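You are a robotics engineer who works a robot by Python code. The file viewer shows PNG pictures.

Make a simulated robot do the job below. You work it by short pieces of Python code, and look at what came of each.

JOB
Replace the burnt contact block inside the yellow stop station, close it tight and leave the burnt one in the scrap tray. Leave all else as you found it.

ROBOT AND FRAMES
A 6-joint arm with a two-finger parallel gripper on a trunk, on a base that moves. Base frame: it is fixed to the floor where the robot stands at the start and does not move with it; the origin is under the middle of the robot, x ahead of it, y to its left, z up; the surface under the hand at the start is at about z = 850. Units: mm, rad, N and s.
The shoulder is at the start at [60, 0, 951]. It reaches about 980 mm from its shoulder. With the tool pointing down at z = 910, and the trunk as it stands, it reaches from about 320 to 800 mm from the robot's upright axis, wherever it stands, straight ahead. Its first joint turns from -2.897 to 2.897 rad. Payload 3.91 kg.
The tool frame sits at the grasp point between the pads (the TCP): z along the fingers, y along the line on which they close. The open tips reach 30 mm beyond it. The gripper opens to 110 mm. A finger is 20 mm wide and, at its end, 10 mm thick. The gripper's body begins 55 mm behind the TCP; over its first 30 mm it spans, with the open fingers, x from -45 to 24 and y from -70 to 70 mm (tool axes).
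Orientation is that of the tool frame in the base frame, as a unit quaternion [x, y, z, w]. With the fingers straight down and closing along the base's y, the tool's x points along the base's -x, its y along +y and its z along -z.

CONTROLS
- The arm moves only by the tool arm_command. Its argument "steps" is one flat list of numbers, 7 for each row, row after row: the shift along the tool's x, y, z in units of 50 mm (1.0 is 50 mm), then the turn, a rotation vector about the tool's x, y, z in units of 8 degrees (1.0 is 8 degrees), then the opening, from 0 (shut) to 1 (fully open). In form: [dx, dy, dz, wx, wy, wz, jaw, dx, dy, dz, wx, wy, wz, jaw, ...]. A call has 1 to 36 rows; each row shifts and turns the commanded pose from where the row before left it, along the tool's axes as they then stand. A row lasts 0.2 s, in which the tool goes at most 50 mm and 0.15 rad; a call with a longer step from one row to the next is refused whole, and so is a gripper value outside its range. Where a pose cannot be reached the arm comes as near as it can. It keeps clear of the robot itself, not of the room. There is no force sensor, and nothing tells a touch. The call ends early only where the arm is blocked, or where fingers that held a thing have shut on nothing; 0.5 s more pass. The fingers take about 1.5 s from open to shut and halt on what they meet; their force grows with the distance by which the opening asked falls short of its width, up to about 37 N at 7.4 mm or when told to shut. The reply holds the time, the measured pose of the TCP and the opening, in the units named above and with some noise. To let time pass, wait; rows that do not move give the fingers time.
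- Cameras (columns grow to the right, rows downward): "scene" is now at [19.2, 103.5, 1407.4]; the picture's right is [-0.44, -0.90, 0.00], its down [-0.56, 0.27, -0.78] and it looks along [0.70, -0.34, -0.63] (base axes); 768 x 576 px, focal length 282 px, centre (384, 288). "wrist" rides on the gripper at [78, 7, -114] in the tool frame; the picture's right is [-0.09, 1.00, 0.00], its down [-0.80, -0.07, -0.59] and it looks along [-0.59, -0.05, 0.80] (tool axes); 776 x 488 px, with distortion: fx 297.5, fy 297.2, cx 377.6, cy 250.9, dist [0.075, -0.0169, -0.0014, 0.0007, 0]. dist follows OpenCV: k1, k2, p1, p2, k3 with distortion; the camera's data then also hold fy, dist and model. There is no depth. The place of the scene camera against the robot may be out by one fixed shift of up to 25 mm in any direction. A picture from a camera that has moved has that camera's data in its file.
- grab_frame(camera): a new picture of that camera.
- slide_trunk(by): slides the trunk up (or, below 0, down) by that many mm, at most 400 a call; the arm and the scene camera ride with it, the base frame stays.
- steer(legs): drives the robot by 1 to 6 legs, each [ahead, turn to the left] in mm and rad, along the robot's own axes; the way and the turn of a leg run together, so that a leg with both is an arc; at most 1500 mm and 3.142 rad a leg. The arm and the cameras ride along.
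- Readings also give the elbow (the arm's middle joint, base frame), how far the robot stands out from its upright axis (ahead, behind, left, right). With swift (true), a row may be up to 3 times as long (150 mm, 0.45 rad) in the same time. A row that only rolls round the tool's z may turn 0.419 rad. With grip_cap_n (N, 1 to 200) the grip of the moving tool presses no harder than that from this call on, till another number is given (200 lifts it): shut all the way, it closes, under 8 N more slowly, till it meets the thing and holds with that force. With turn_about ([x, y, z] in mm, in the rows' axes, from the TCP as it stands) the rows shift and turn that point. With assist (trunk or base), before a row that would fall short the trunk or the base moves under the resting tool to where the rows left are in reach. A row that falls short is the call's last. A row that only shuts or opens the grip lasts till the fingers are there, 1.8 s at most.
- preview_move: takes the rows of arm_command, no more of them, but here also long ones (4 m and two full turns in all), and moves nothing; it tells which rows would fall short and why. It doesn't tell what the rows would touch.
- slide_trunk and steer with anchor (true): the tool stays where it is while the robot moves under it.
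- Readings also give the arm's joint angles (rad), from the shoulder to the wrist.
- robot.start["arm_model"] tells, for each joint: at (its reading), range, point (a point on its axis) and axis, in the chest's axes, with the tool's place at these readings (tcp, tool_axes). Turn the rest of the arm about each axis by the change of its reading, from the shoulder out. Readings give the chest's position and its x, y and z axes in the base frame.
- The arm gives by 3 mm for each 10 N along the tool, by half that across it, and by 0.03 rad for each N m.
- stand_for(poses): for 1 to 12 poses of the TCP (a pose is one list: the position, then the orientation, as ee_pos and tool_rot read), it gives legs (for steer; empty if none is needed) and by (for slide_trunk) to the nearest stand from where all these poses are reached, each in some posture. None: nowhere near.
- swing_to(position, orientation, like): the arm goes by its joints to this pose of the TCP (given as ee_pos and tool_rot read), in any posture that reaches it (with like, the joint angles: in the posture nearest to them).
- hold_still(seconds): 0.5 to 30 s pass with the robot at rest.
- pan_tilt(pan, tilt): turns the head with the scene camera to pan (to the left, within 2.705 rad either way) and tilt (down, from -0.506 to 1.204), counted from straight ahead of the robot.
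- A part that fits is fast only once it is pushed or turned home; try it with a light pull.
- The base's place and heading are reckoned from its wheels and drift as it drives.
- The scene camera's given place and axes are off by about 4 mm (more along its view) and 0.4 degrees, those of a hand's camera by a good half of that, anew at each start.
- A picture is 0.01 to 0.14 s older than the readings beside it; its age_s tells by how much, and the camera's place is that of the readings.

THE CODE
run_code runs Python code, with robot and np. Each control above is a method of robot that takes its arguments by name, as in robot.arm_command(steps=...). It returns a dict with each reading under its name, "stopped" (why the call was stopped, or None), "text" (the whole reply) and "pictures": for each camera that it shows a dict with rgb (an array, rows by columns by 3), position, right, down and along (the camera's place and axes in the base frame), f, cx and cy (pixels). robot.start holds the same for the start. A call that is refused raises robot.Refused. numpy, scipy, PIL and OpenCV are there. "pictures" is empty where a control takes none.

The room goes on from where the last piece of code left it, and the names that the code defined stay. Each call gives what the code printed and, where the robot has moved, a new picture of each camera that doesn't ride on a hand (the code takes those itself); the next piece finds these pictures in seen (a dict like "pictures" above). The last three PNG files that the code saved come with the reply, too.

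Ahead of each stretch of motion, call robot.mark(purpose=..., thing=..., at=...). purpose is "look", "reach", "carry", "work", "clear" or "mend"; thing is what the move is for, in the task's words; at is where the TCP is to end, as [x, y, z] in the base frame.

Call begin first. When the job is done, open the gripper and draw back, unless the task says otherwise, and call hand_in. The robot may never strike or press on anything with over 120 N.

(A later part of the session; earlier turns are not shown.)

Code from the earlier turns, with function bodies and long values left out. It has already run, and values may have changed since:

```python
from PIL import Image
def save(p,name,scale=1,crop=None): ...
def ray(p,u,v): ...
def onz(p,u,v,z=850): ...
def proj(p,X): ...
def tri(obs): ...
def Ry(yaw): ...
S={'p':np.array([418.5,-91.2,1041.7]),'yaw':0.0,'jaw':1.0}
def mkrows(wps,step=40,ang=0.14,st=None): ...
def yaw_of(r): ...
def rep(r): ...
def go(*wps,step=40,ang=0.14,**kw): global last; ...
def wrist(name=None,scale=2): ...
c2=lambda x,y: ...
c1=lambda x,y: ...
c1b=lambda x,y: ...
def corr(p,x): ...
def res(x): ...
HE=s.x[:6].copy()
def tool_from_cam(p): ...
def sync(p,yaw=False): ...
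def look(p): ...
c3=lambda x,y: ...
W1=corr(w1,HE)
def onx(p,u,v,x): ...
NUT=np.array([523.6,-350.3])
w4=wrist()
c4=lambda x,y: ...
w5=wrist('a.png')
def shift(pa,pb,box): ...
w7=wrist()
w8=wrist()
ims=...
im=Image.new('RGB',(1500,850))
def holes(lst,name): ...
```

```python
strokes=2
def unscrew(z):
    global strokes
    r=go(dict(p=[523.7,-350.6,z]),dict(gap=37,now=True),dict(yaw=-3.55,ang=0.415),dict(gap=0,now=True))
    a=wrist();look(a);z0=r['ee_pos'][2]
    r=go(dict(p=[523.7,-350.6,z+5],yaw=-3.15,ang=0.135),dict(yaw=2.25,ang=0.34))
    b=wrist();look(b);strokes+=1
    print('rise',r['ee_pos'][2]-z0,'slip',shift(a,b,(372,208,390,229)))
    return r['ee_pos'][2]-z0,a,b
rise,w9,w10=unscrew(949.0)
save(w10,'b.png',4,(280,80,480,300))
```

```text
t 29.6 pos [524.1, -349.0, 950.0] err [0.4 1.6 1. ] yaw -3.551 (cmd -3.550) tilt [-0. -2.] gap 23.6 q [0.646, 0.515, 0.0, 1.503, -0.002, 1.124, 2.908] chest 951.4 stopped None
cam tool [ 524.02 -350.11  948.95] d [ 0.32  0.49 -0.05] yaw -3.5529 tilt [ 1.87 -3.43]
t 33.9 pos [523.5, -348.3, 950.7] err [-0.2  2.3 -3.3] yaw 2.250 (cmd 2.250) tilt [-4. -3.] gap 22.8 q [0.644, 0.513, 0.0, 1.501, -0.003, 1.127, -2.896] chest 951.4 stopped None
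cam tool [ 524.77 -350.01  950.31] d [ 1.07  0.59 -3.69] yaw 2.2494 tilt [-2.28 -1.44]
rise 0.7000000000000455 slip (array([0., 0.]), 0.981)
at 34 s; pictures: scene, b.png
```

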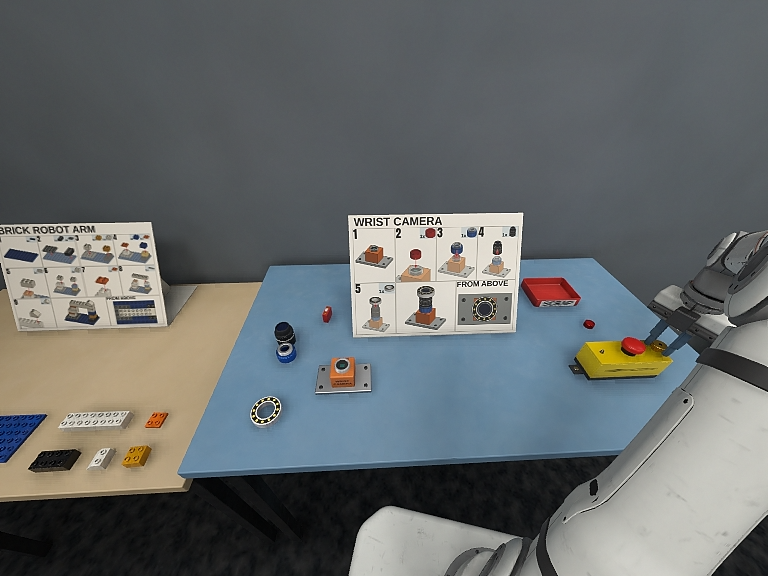

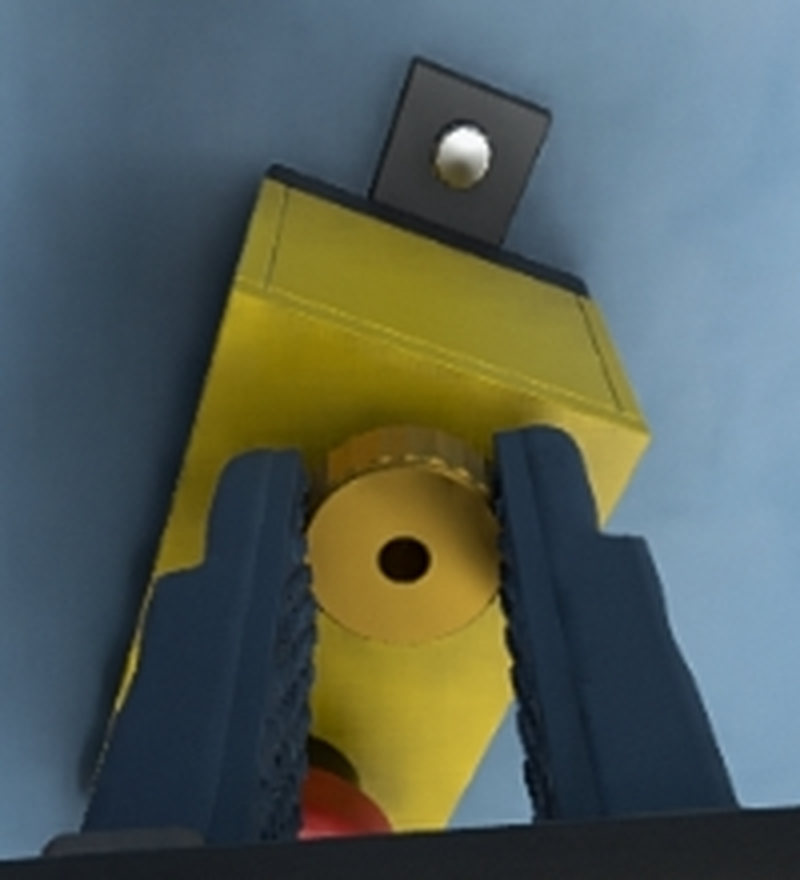

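```python
rise,w11,w12=unscrew(950.0)
save(w12,'b.png',4,(280,80,480,300))
```

```text
t 38.5 pos [523.3, -348.7, 950.1] err [-0.4  1.9  0.1] yaw -3.554 (cmd -3.550) tilt [5. 3.] gap 24.6 q [0.648, 0.515, 0.0, 1.503, 0.005, 1.124, 2.904] chest 951.4 stopped None
cam tool [ 523.23 -349.86  949.27] d [-0.47  0.74 -0.73] yaw -3.5559 tilt [3.62 3.13]
t 42.8 pos [524.7, -349.4, 951.6] err [ 1.   1.2 -3.4] yaw 2.253 (cmd 2.250) tilt [-6.  5.] gap 24.5 q [0.646, 0.517, 0.0, 1.492, 0.0, 1.14, -2.899] chest 951.4 stopped None
cam tool [ 523.59 -350.58  950.53] d [-0.11  0.02 -4.47] yaw 2.2532 tilt [-6.1   5.65]
rise 1.5 slip (array([ 0.2, -0.4]), 0.982)
at 43 s; pictures: scene, b.png
```

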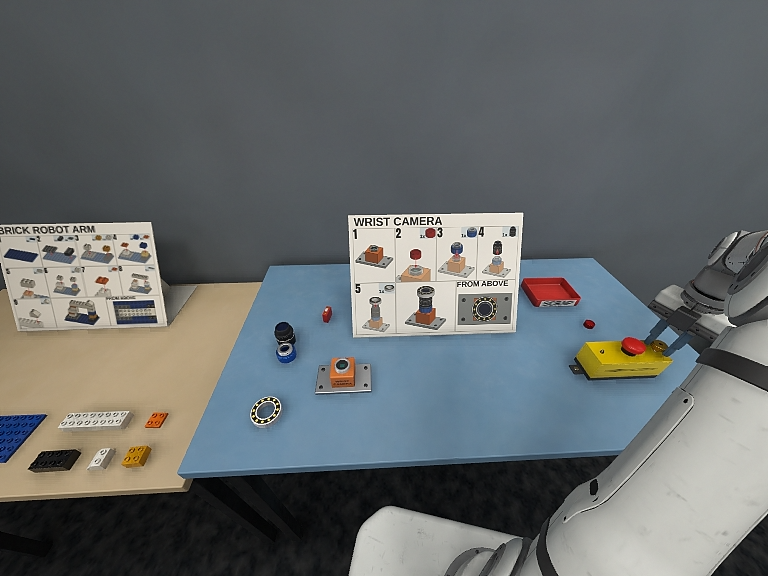

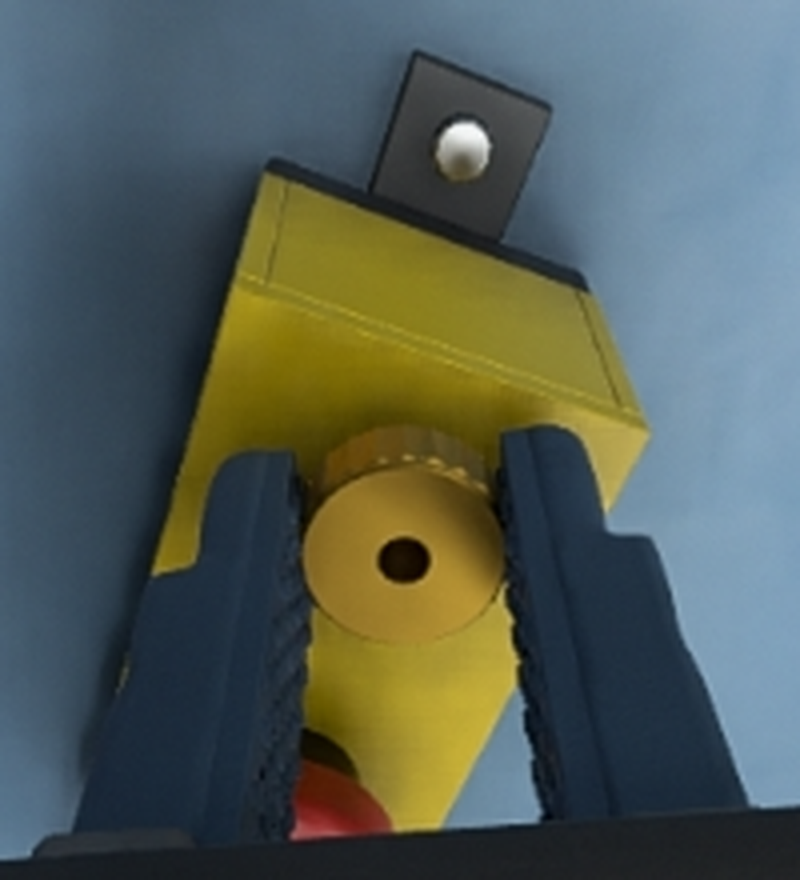

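```python
rise,w13,w14=unscrew(951.3)
save(w14,'b.png',4,(280,80,480,300))
for n,b in dict(topR=(432,178,450,200),topL=(330,145,350,162),hole=(372,212,390,229)).items(): print(n,shift(w5,w12,b),shift(w5,w14,b))
```

```text
t 47.2 pos [524.7, -349.3, 951.8] err [1.  1.3 0.5] yaw -3.552 (cmd -3.550) tilt [-2.  2.] gap 23.9 q [0.646, 0.515, 0.0, 1.496, 0.002, 1.133, 2.906] chest 951.4 stopped None
cam tool [ 523.99 -349.88  951.42] d [0.29 0.72 0.12] yaw -3.5528 tilt [-1.06  1.37]
t 51.4 pos [523.3, -349.4, 957.0] err [-0.4  1.2  0.7] yaw 2.253 (cmd 2.250) tilt [-3.  4.] gap 23.2 q [0.648, 0.51, 0.0, 1.491, 0.0, 1.143, -2.899] chest 951.4 stopped None
cam tool [ 523.7  -349.45  955.29] d [ 0.    1.15 -1.01] yaw 2.2515 tilt [-0.8   0.78]
rise 5.2000000000000455 slip (array([ 0. , -1.4]), 0.975)
topR (array([-0.8, -3.4]), 0.995) (array([-3.4, -7. ]), 0.994)
topL (array([ 0., -3.]), 0.995) (array([ 0. , -6.4]), 0.994)
hole (array([ 0. , -0.8]), 0.995) (array([-0.2, -2.4]), 0.986)
at 51 s; pictures: scene, b.png
```

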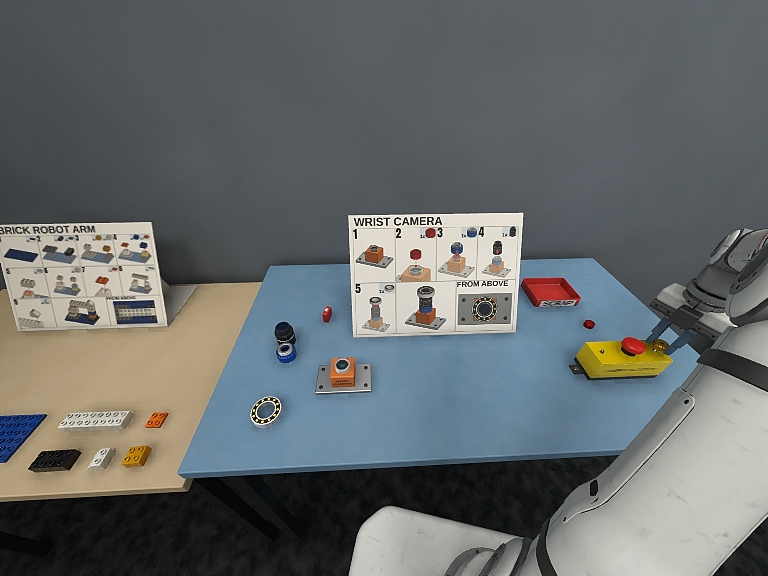

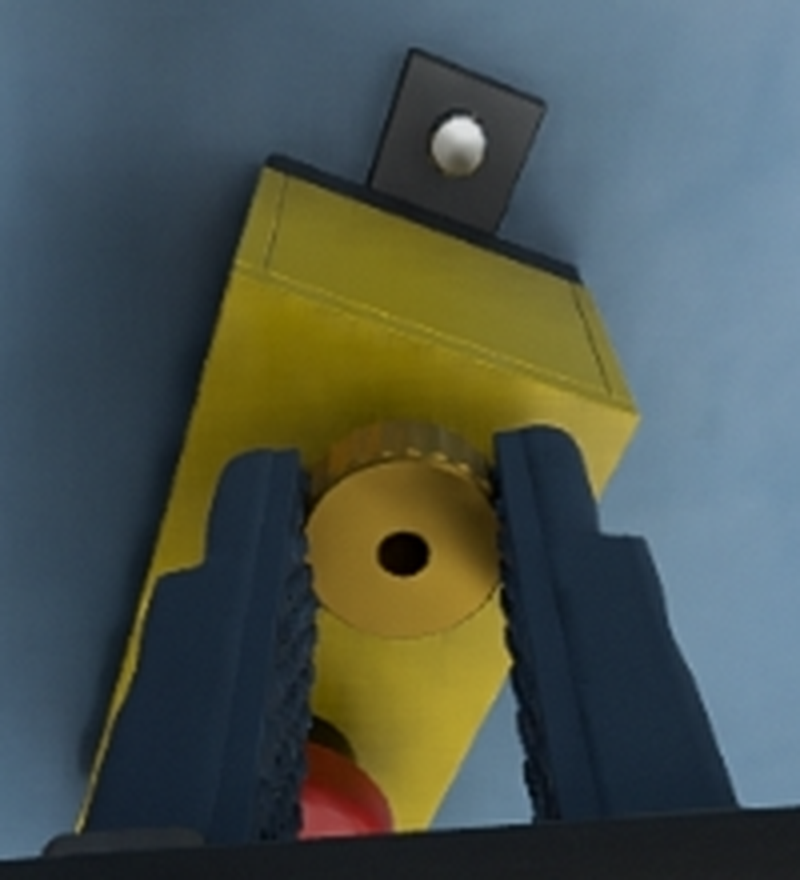

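```python
robot.mark(purpose='carry',thing='thumb nut of the stop station',at=[440,-370,885])
r=go(dict(p=[523.7,-350.6,961]))
a=wrist();look(a);sl=shift(w14,a,(372,208,390,229));print(sl)
if abs(sl[0][1])<1 and r['ee_pos'][2]>959.5:
    r=go(dict(p=[523.7,-350.6,978],step=12),dict(p=[490,-358,984],yaw=2.11),dict(p=[450,-368,975],yaw=1.9),dict(p=[440,-370,935],yaw=1.814),dict(p=[440,-370,895],step=25))
    w15=wrist('a.png');look(w15);print(shift(w14,w15,(372,208,390,229)))
```

```text
t 52.1 pos [523.6, -349.6, 960.5] err [-0.1  1.  -0.5] yaw 2.250 (cmd 2.250) tilt [-2.  1.] gap 25.0 q [0.646, 0.506, 0.0, 1.484, 0.0, 1.155, -2.896] chest 951.4 stopped None
cam tool [ 524.22 -350.18  961.1 ] d [0.52 0.42 0.1 ] yaw 2.2503 tilt [-2.19  0.11]
(array([-1. , -7.6]), 0.989)
at 52 s; pictures: scene
```

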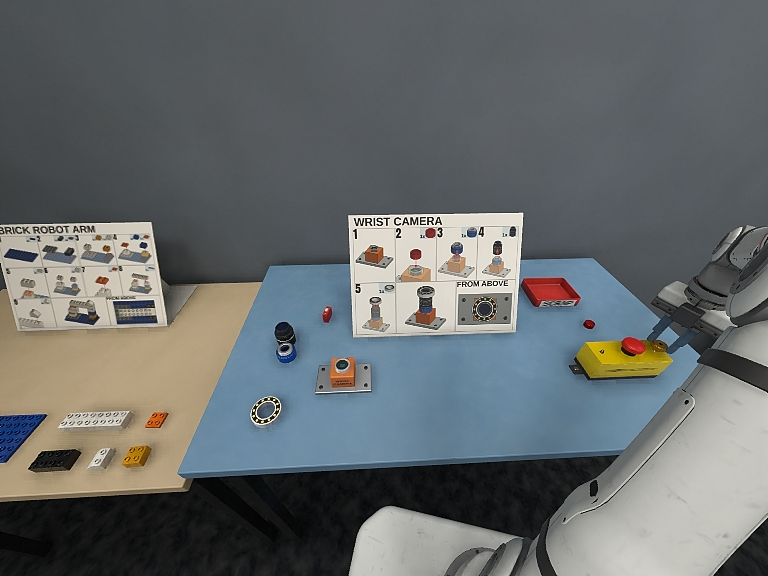

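```python
w15=a
save(w15,'b.png',5,(280,80,480,300))
for n,b in dict(topR=(432,178,450,200),topL=(330,145,350,162),ear=(372,92,422,132)).items(): print(n,shift(w14,w15,b))
def nutz(p,u,v):
    o,d=ray(corr(p,HE),u,v);t=((NUT-o[:2])@d[:2])/(d[:2]@d[:2]);return o+t*d
def holec(p,u,v):
    a=np.asarray(p['rgb']).astype(float)[v-12:v+12,u-12:u+12,0]
    w=np.clip((np.median(a)*0.8-a)/(np.median(a)*0.3),0,1);yy,xx=np.mgrid[:24,:24]
    return u-12+0.5+(w*xx).sum()/w.sum(),v-12+0.5+(w*yy).sum()/w.sum()
for n,p,v in [(4,w4,220),(5,w5,220),(7,w7,216),(8,w8,216),(9,w9,220),(10,w10,220),(11,w11,220),(12,w12,220),(13,w13,220),(14,w14,218),(15,w15,211)]:
    uv=holec(p,381,v);print(n,np.array(uv),nutz(p,*uv))
```

```text
topR (array([-1.4, -3.4]), 0.994)
topL (array([ 1.2, -2.4]), 0.99)
ear (array([-0.2, -1.2]), 0.978)
4 [380.97 221.32] [ 523.94 -349.64  929.46]
5 [381.18 220.63] [ 524.1  -349.94  930.44]
7 [380.6  216.85] [ 523.89 -349.75  931.53]
8 [381.3  216.24] [ 523.15 -350.62  931.54]
9 [380.95 219.96] [ 523.73 -350.05  932.  ]
10 [381.46 219.63] [ 524.23 -349.85  932.87]
11 [380.87 220.63] [ 523.74 -350.04  934.36]
12 [381.16 220.02] [ 523.32 -350.5   934.07]
13 [380.96 219.96] [ 523.84 -349.83  934.83]
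14 [381.57 217.78] [ 523.76 -350.18  937.9 ]
15 [380.23 210.72] [ 524.24 -349.85  934.94]
at 52 s; pictures: b.png
```

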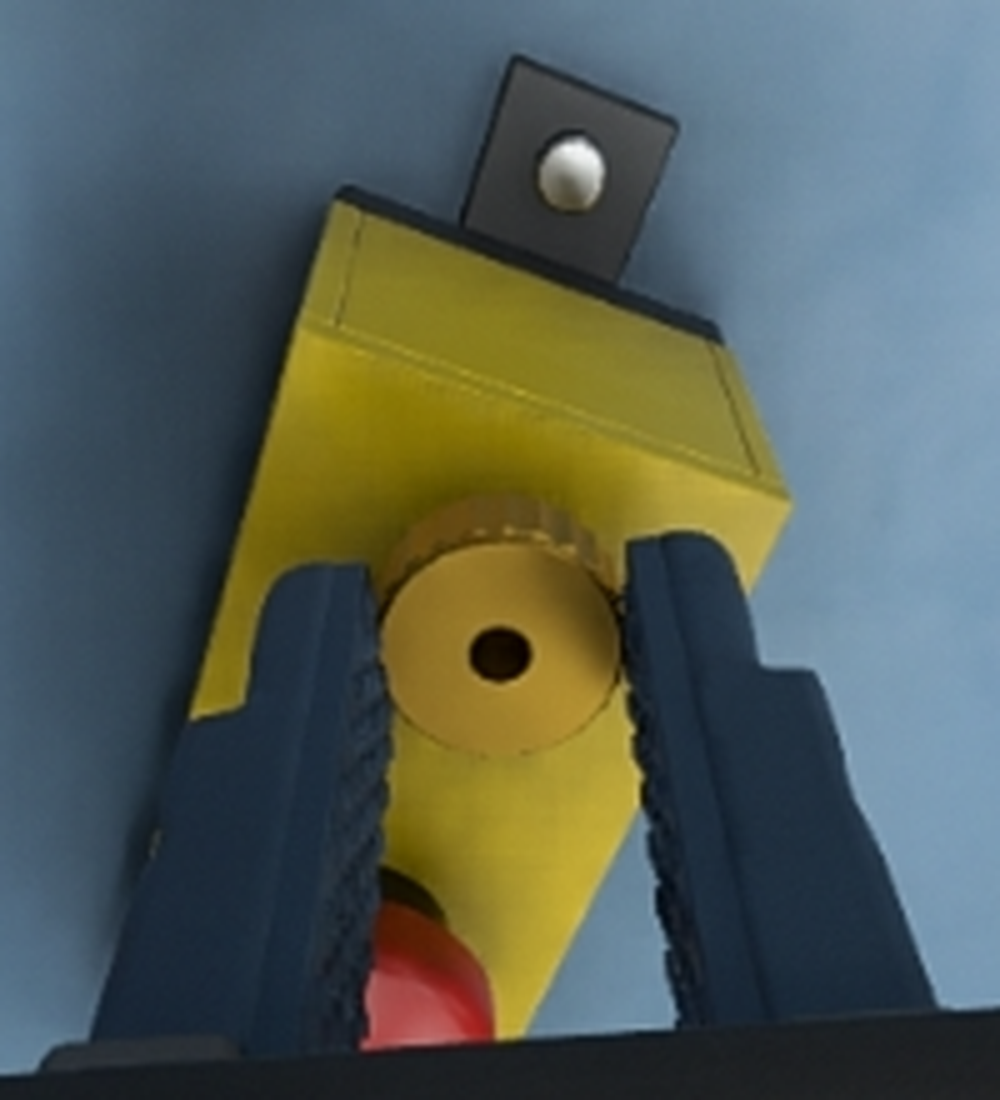

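```python
robot.mark(purpose='mend',thing='thumb nut of the stop station',at=[523.7,-350.6,951])
r=go(dict(gap=37,now=True),dict(p=[523.4,-350.6,950.5],yaw=1.98),dict(yaw=-1.4,ang=0.415),dict(gap=0,now=True))
w16=wrist();look(w16);uv=holec(w16,381,220);print(np.array(uv),nutz(w16,*uv))
robot.mark(purpose='work',thing='thumb nut of the stop station',at=[523.7,-350.6,955.5])
r=go(dict(yaw=0.2,ang=0.3),dict(p=[523.7,-350.6,955.5],yaw=1.0))
w17=wrist();look(w17);uv=holec(w17,381,220);print(np.array(uv),nutz(w17,*uv))
def pair(ps,box,k,name):
    ims=[Image.fromarray(np.asarray(p['rgb']).astype(np.uint8)).crop(box) for p in ps]
    w,h=int(ims[0].width*k),int(ims[0].height*k)
    im=Image.new('RGB',(w*len(ims),h));[im.paste(i.resize((w,h),Image.LANCZOS),(w*j,0)) for j,i in enumerate(ims)];im.save(name)
pair([w16,w17],(310,120,460,290),5,'a.png')
```

```text
t 55.9 pos [522.6, -350.1, 951.1] err [-0.8  0.5  0.6] yaw -1.407 (cmd -1.400) tilt [0. 0.] gap 24.8 q [0.648, 0.515, 0.0, 1.497, 0.002, 1.129, 0.757] chest 951.4 stopped None
cam tool [ 524.92 -351.36  950.75] d [ 1.52 -0.76  0.25] yaw -1.4073 tilt [1.71 0.73]
[380.7  218.34] [ 524.76 -350.18  934.79]
t 58.7 pos [522.6, -350.2, 955.4] err [-1.1  0.4 -0.1] yaw 1.003 (cmd 1.000) tilt [-4.  3.] gap 22.8 q [0.646, 0.513, 0.0, 1.491, 0.0, 1.143, -1.648] chest 951.4 stopped None
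cam tool [ 523.   -349.86  955.17] d [-0.7   0.74 -0.33] yaw 1.0023 tilt [-4.8  -0.01]
[380.99 220.11] [ 522.9  -349.79  938.85]
at 59 s; pictures: scene, a.png
```

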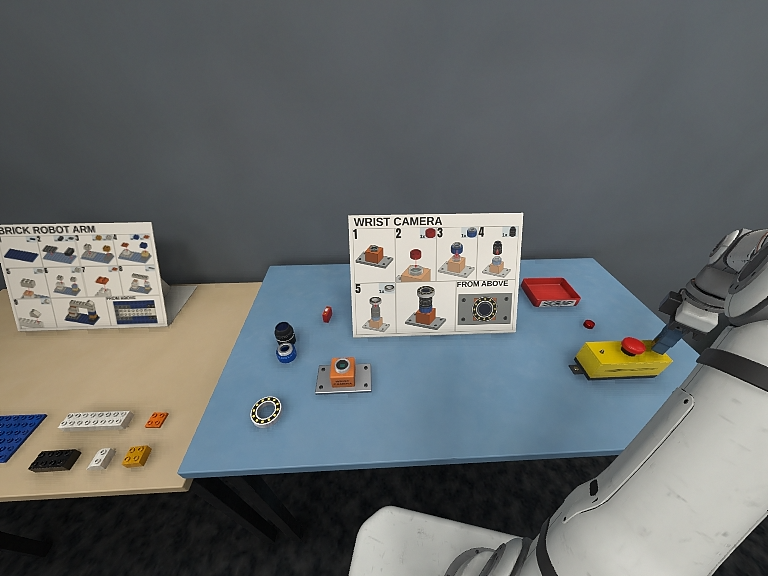

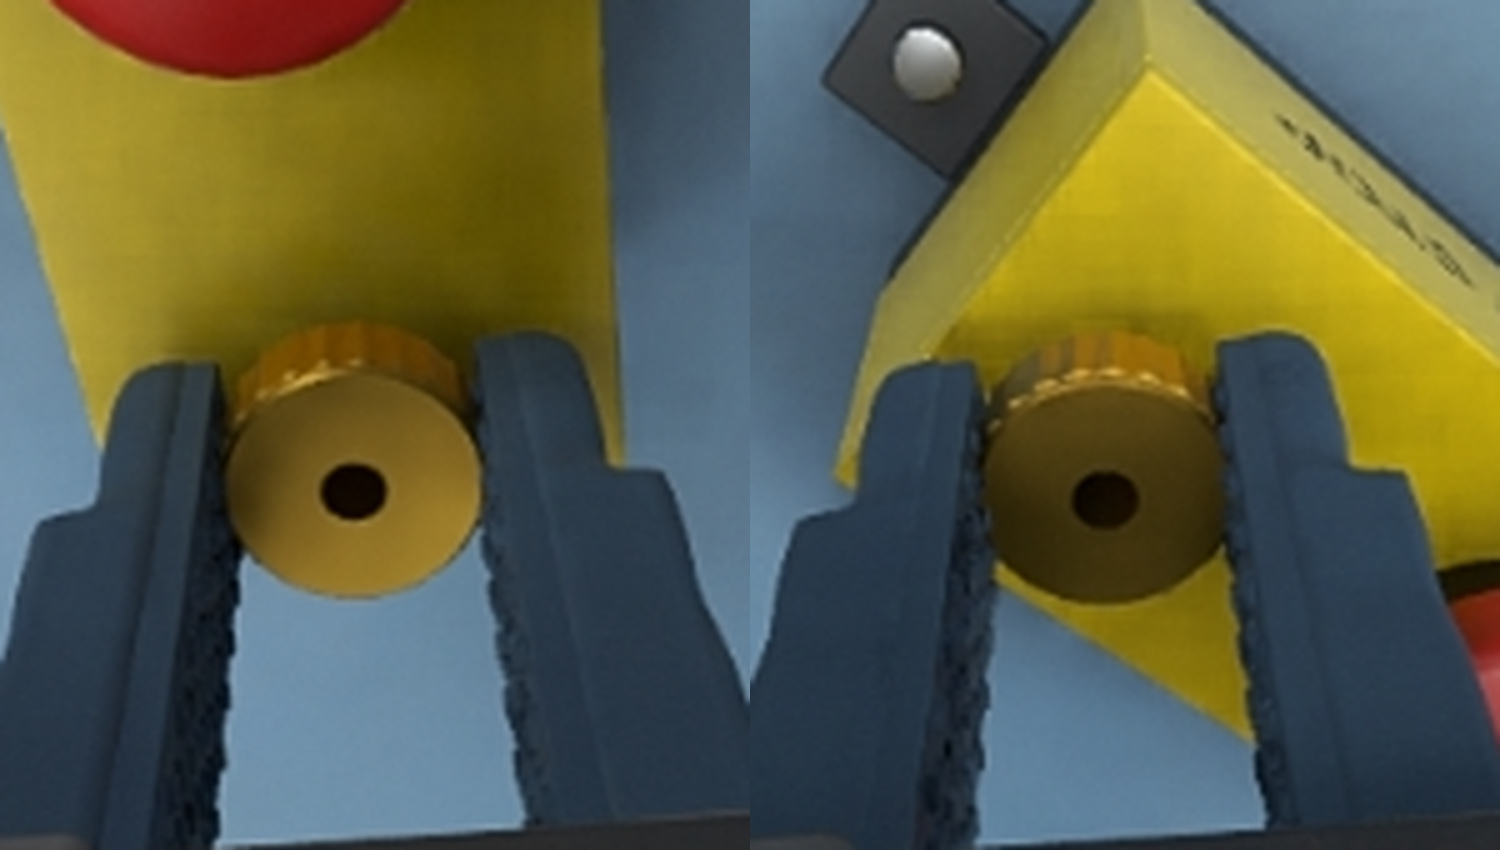

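```python
robot.mark(purpose='carry',thing='thumb nut of the stop station',at=[440,-370,883])
r=go(dict(p=[523.9,-350.6,963],yaw=1.4),dict(p=[523.9,-350.6,978],yaw=1.67),grip_cap_n=18)
w18=wrist();look(w18);uv=holec(w18,381,220);print(np.array(uv),nutz(w18,*uv))
pair([w17,w18],(310,120,460,290),5,'a.png')
```

```text
t 60.2 pos [523.6, -349.9, 978.5] err [-0.3  0.7  0.5] yaw 1.673 (cmd 1.670) tilt [-4.  1.] gap 23.7 q [0.646, 0.494, 0.0, 1.454, -0.003, 1.196, -2.316] chest 951.4 stopped None
cam tool [ 523.91 -350.62  977.98] d [ 0.01 -0.02 -0.02] yaw 1.6711 tilt [-3.4  -1.64]
[382.99 220.29] [ 522.79 -350.34  961.39]
at 60 s; pictures: scene, a.png
```

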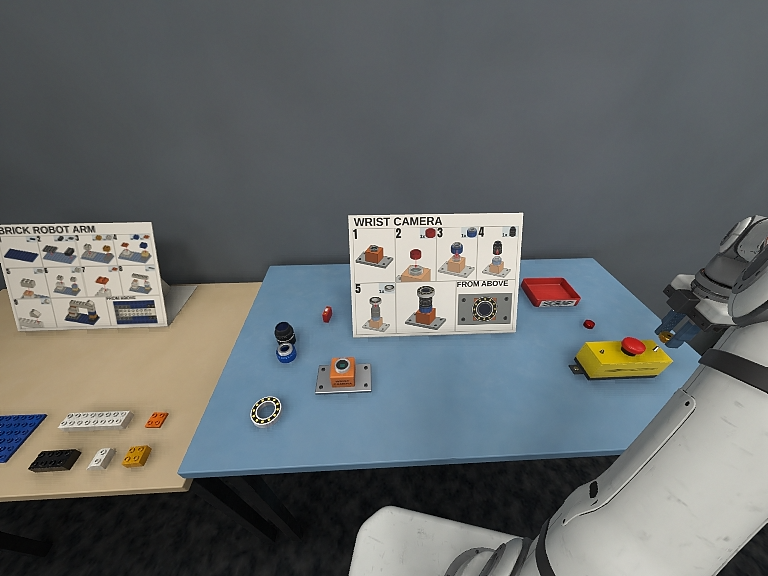

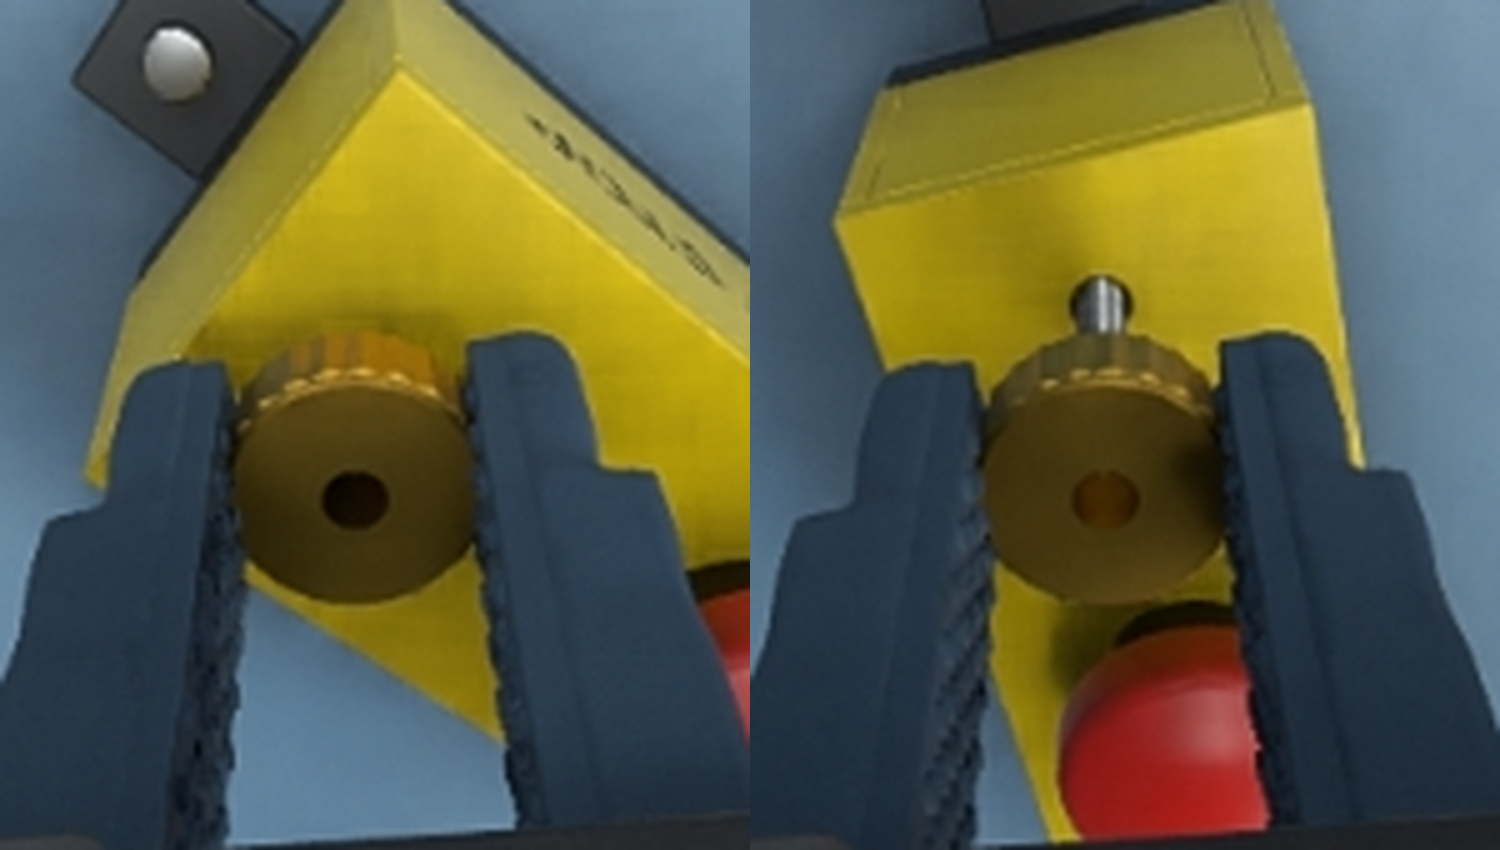

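```python
robot.mark(purpose='carry',thing='thumb nut of the stop station',at=[438,-397,883])
r=go(dict(p=[485,-371,976],yaw=1.75,step=45),dict(p=[452,-389,955],yaw=1.814,step=45),dict(p=[438,-397,920]),dict(p=[438,-397,890],step=16),dict(p=[438,-397,882.5],step=4))
w19=wrist('a.png');look(w19);print(shift(w18,w19,(362,190,402,240)))
```

```text
t 61.8 pos [436.7, -395.7, 883.8] err [-1.3  1.3  1.3] yaw 1.813 (cmd 1.814) tilt [-0.  3.] gap 23.7 q [0.81, 0.511, 0.0, 1.705, 0.002, 0.927, -2.625] chest 951.5 stopped None
cam tool [ 438.75 -396.76  883.24] d [0.75 0.24 0.74] yaw 1.8125 tilt [1.01 1.93]
(array([0., 0.]), 0.34)
at 62 s; pictures: scene, a.png
```

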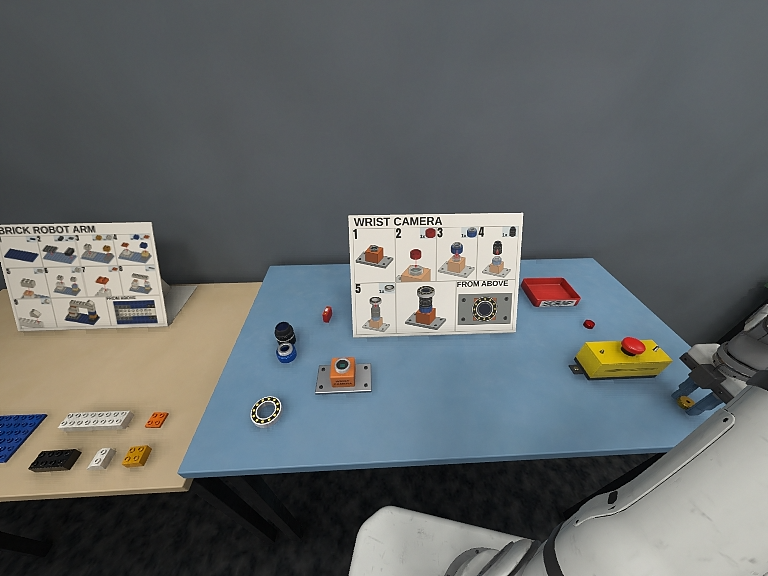

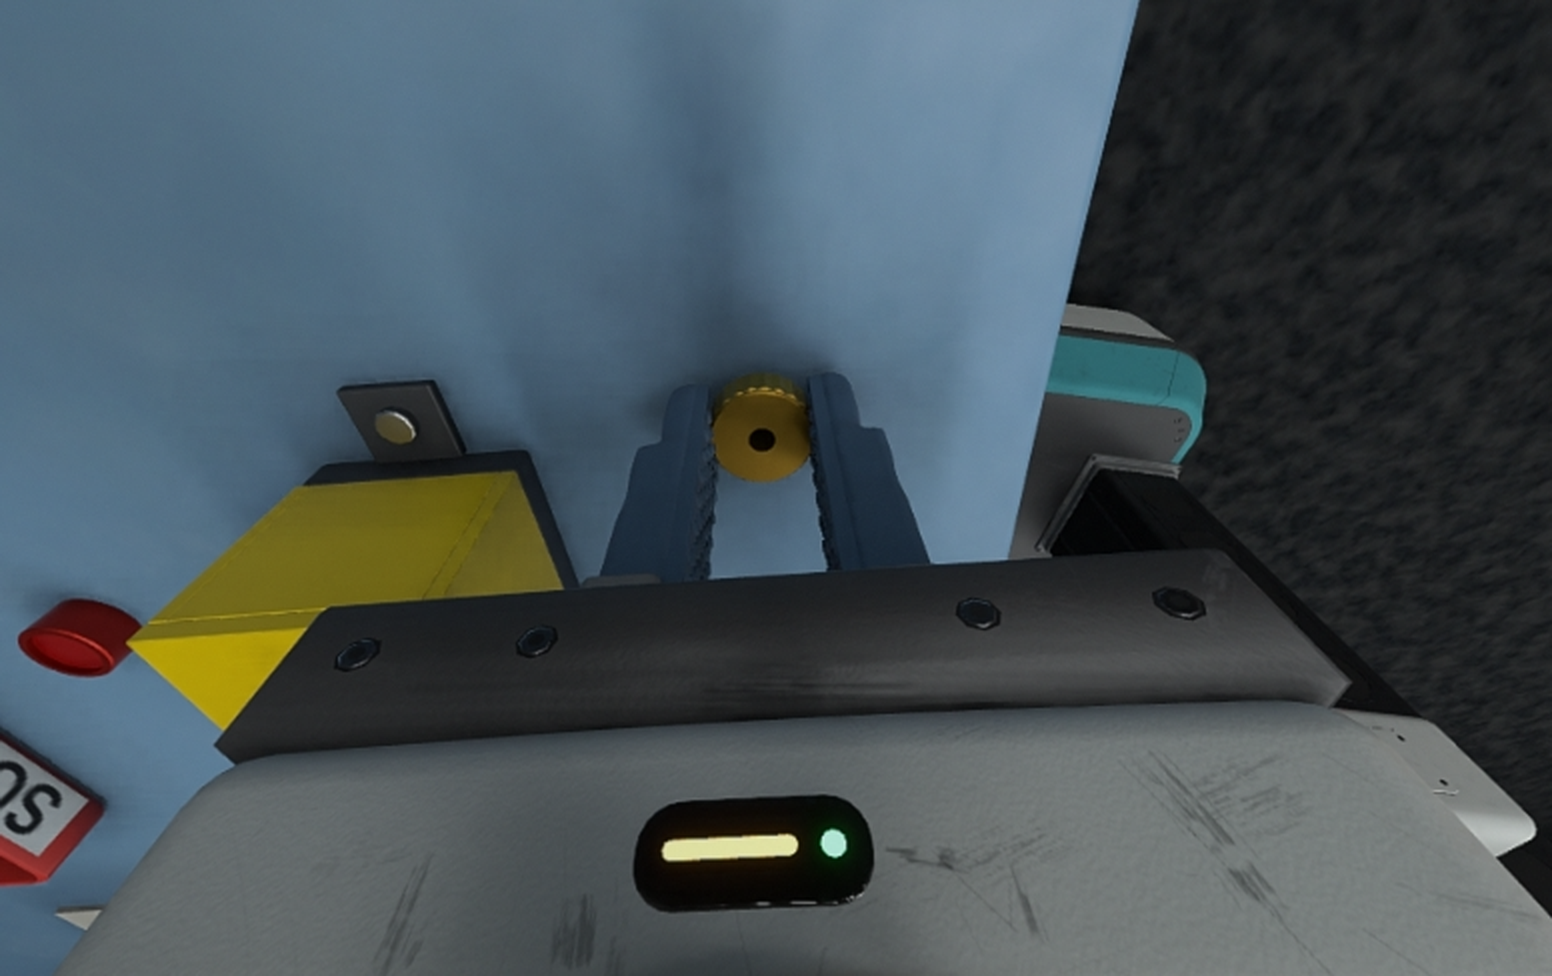

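```python
robot.mark(purpose='clear',thing='thumb nut of the stop station',at=[438,-397,910])
r=go(dict(gap=42,now=True))
w20=wrist();print(shift(w19,w20,(372,208,390,229)))
C=np.array([509.2,-292.0]);YAW=0.243;YC=YAW+np.pi/2
eL=np.array([np.sin(YAW),-np.cos(YAW)]);eA=np.array([np.cos(YAW),np.sin(YAW)])
robot.mark(purpose='reach',thing='yellow cover of the stop station',at=[*C,918])
r=go(dict(p=[438,-397,915]),dict(p=[442,-380,958],gap=55,step=48),dict(p=[465,-350,985],gap=70,step=48),dict(p=[495,-312,988],gap=82,step=49),dict(p=[*C,975]))
w21=wrist('a.png');look(w21)
```

```text
t 62.6 pos [437.4, -395.5, 881.1] err [-0.6  1.5 -1.4] yaw 1.813 (cmd 1.814) tilt [-0.  3.] gap 42.4 q [0.81, 0.513, 0.0, 1.707, 0.002, 0.923, -2.623] chest 951.4 stopped None
(array([0. , 1.6]), 0.97)
t 64.1 pos [507.2, -290.5, 976.1] err [-2.   1.5  1.1] yaw 1.810 (cmd 1.814) tilt [ 0. -3.] gap 82.2 q [0.576, 0.38, 0.0, 1.639, -0.002, 1.119, -2.386] chest 951.4 stopped None
cam tool [ 507.06 -290.97  976.74] d [-2.14  1.03  1.74] yaw 1.8115 tilt [ 2.18 -4.41]
at 64 s; pictures: scene, a.png
```

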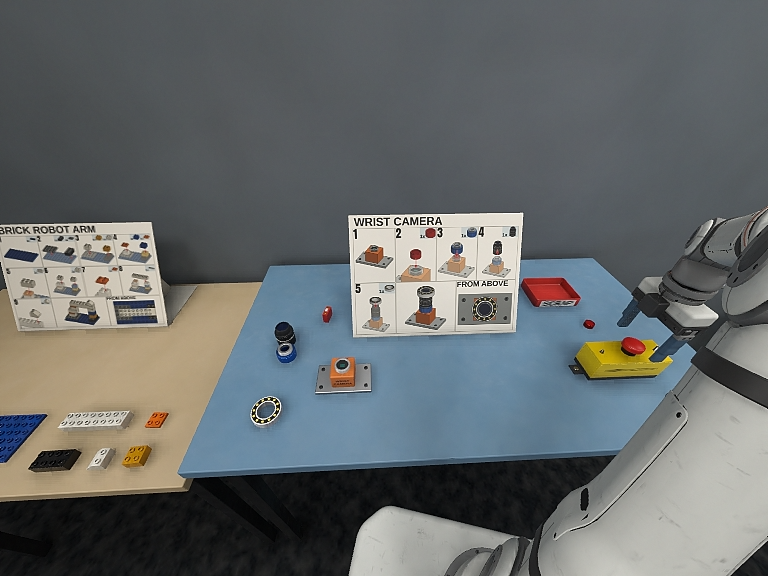

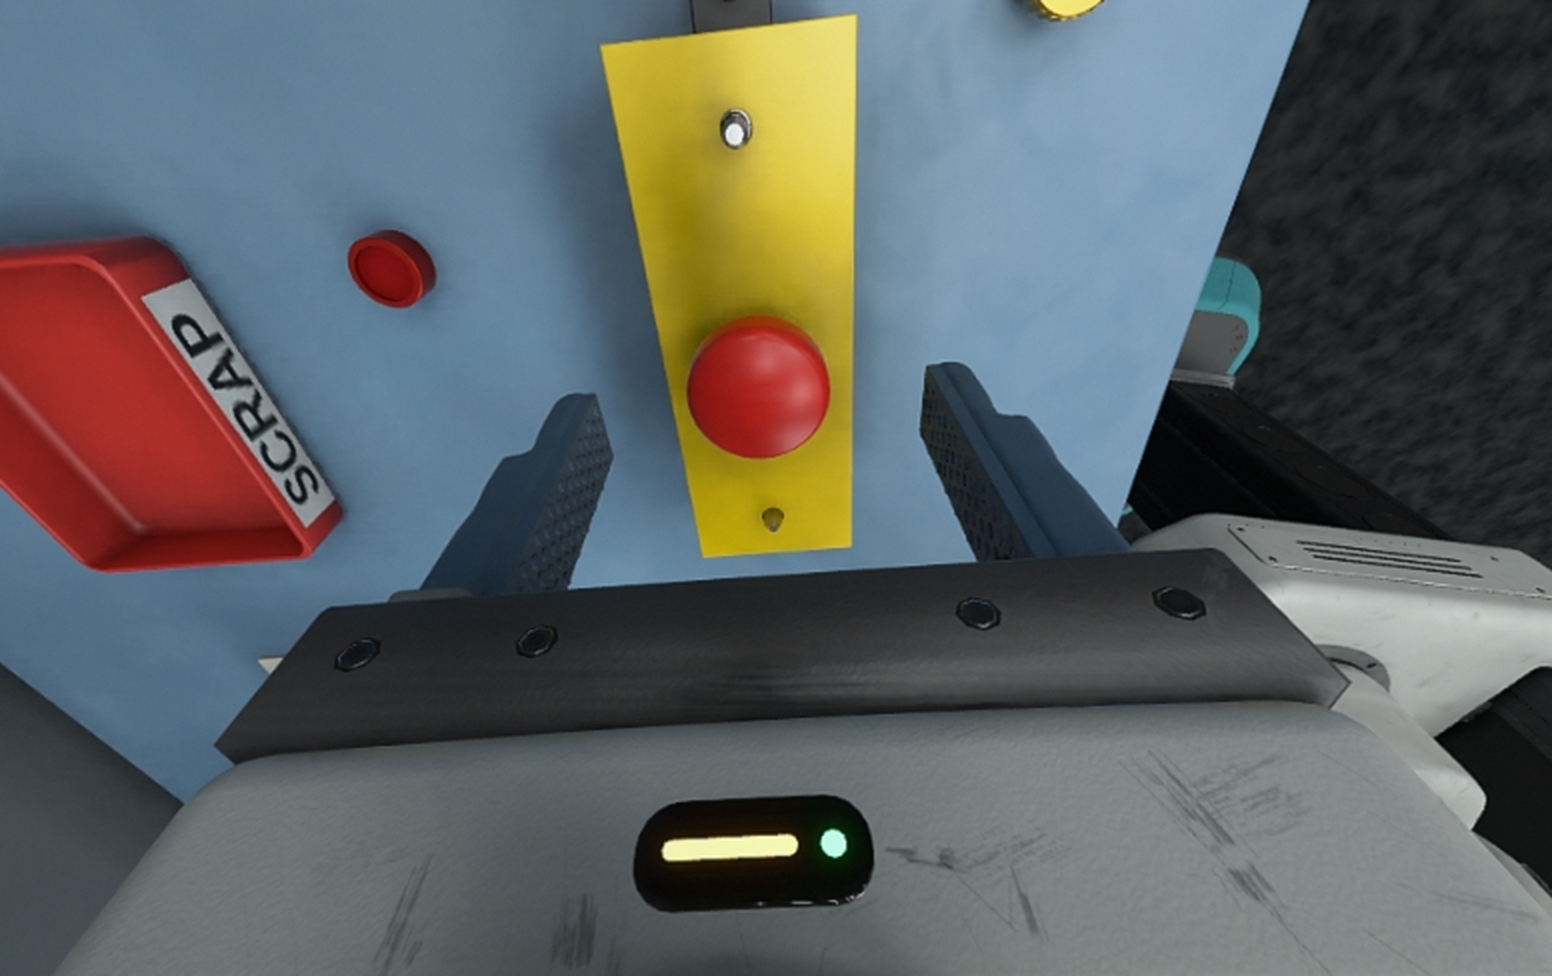

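```python
W=corr(w21,HE)
cs=[onz(W,u/2,v/2,913.2) for u,v in[(600,45),(857,14),(702,558),(852,546)]]
print(np.array(cs),np.mean(cs,0),np.arctan2(*(cs[0]+cs[1]-cs[2]-cs[3])[[1,0]])+np.pi/2)
print('stud',nutz(w21,734.5/2,133/2))
print('tray rim',tri([(W,307/2,555/2),(W1,1,1)])[0] if 0 else '',[onz(W,u/2,v/2,872) for u,v in[(308,556),(92,569),(93,259)]],[onz(W1,u/2,v/2,872) for u,v in[(1234,316),(1475,293)]])
r=go(dict(p=[*C,918],gap=76),step=20)
a=wrist();look(a)
r=go(dict(gap=0,now=True),grip_cap_n=200)
w22=wrist('a.png');look(w22)
```

```text
[[ 554.92 -360.04  913.2 ]
 [ 498.42 -373.95  913.2 ]
 [ 517.21 -207.41  913.2 ]
 [ 460.54 -222.23  913.2 ]] [ 507.77 -290.91  913.2 ] 0.24340730258843246
stud [ 522.34 -350.1   929.83]
tray rim  [array([ 697.99, -145.22,  872.  ]), array([ 793.49, -123.36,  872.  ]), array([ 727.49, -273.26,  872.  ])] [array([ 727.08, -277.65,  872.  ]), array([ 821.86, -254.54,  872.  ])]
t 65.2 pos [506.0, -290.7, 916.9] err [-3.2  1.3 -1.1] yaw 1.810 (cmd 1.814) tilt [-1. -2.] gap 75.3 q [0.576, 0.438, 0.0, 1.723, -0.002, 0.979, -2.388] chest 951.4 stopped None
cam tool [ 506.23 -291.82  917.29] d [-2.97  0.18 -0.71] yaw 1.8119 tilt [ 0.39 -1.35]
t 66.3 pos [507.9, -290.4, 917.7] err [-1.3  1.6 -0.3] yaw 1.812 (cmd 1.814) tilt [ 3. -2.] gap 58.0 q [0.576, 0.438, 0.0, 1.721, 0.0, 0.979, -2.388] chest 951.4 stopped None
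cam tool [ 508.86 -289.94  917.91] d [-0.34  2.06 -0.09] yaw 1.8133 tilt [ 1.66 -2.24]
at 66 s; pictures: scene, a.png
```

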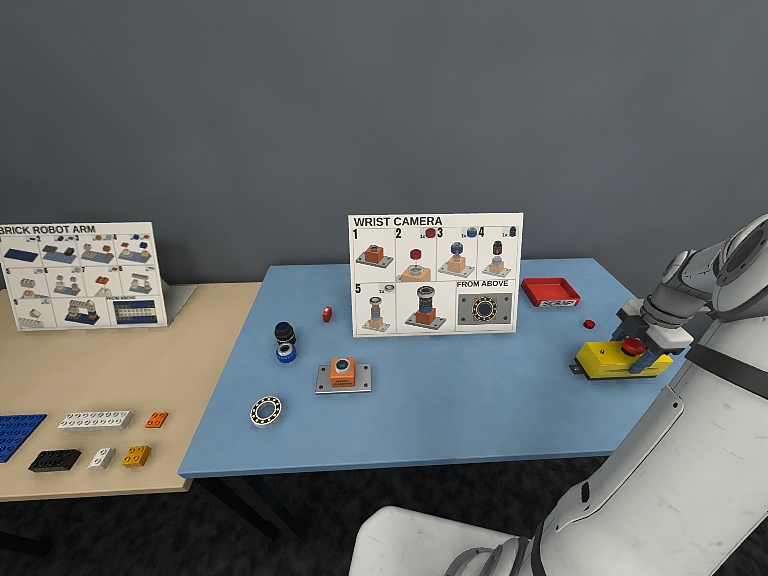

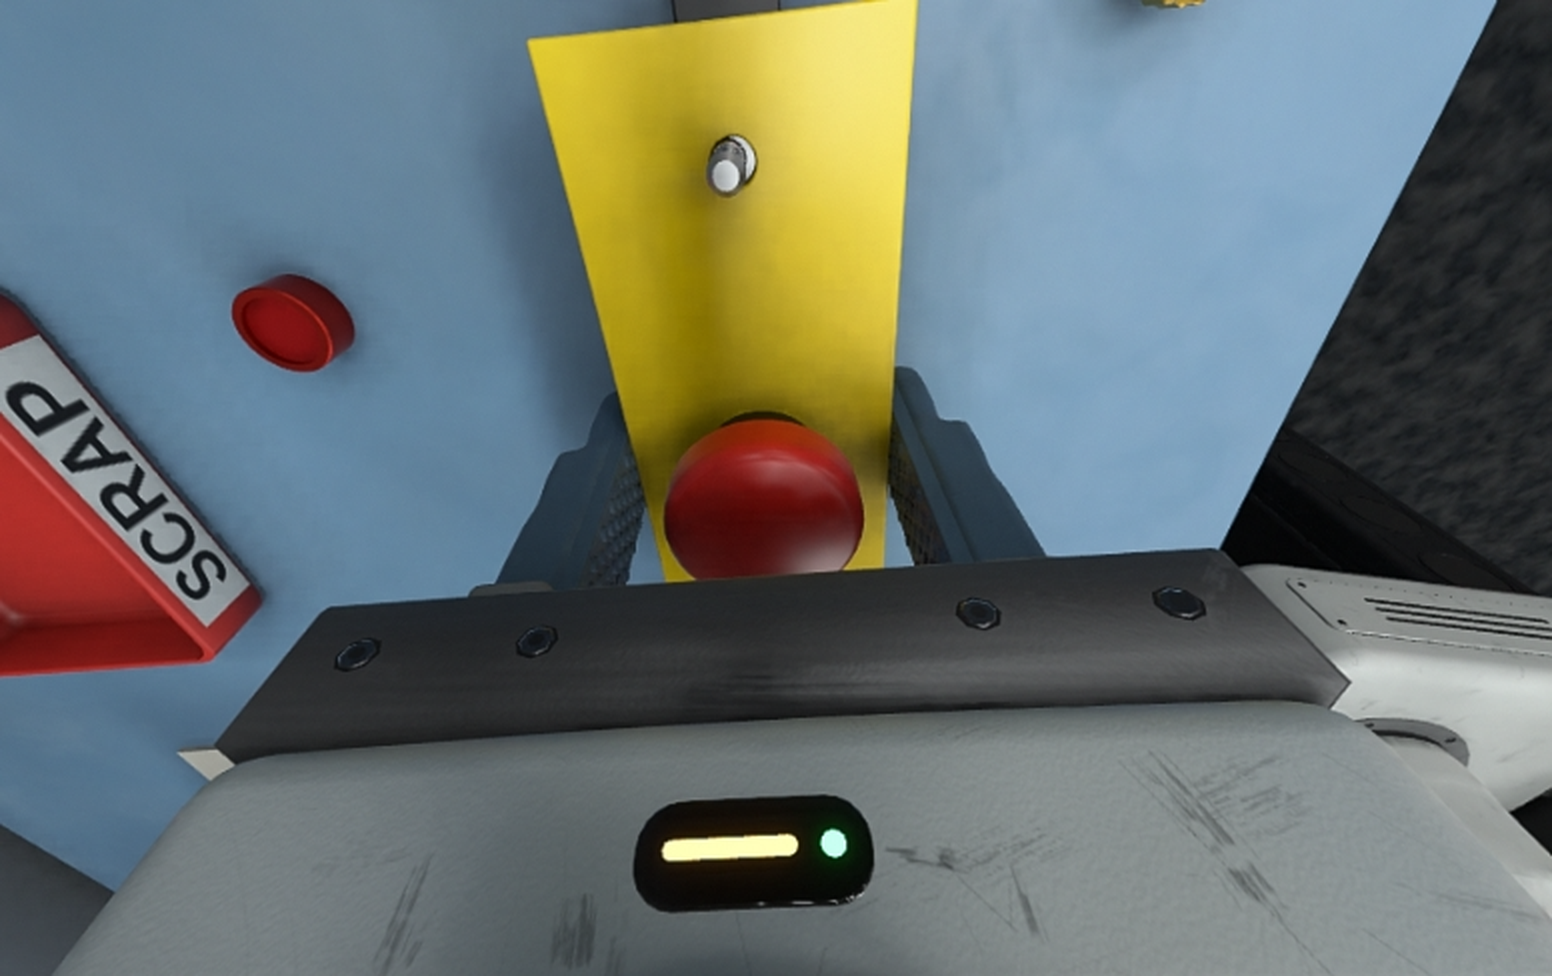

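```python
print(r['robot x, y, heading'])
COV=np.array([425.,-110.])
robot.mark(purpose='carry',thing='yellow cover of the stop station',at=[*COV,912])
S['p']=S['p']+[-1.6,0.3,0]
r=go(dict(p=[*C,922],step=4),dict(p=[*C,945],step=8))
w23=wrist();look(w23);print(shift(w22,w23,(255,13,285,45)),shift(w22,w23,(335,200,430,280)))
pair([w22,w23],(240,0,480,300),3,'a.png')
```

```text
[1.0, 3.1, -0.001]
t 67.9 pos [509.5, -290.5, 944.6] err [ 0.3  1.5 -0.4] yaw 1.812 (cmd 1.814) tilt [ 3. -2.] gap 58.0 q [0.574, 0.412, 0.0, 1.682, 0.0, 1.044, -2.386] chest 951.4 stopped None
cam tool [ 510.22 -290.75  943.65] d [ 1.02  1.25 -1.35] yaw 1.8111 tilt [ 4.18 -2.56]
(array([0.2, 0. ]), 0.995) (array([0., 0.]), 0.999)
at 68 s; pictures: scene, a.png
```

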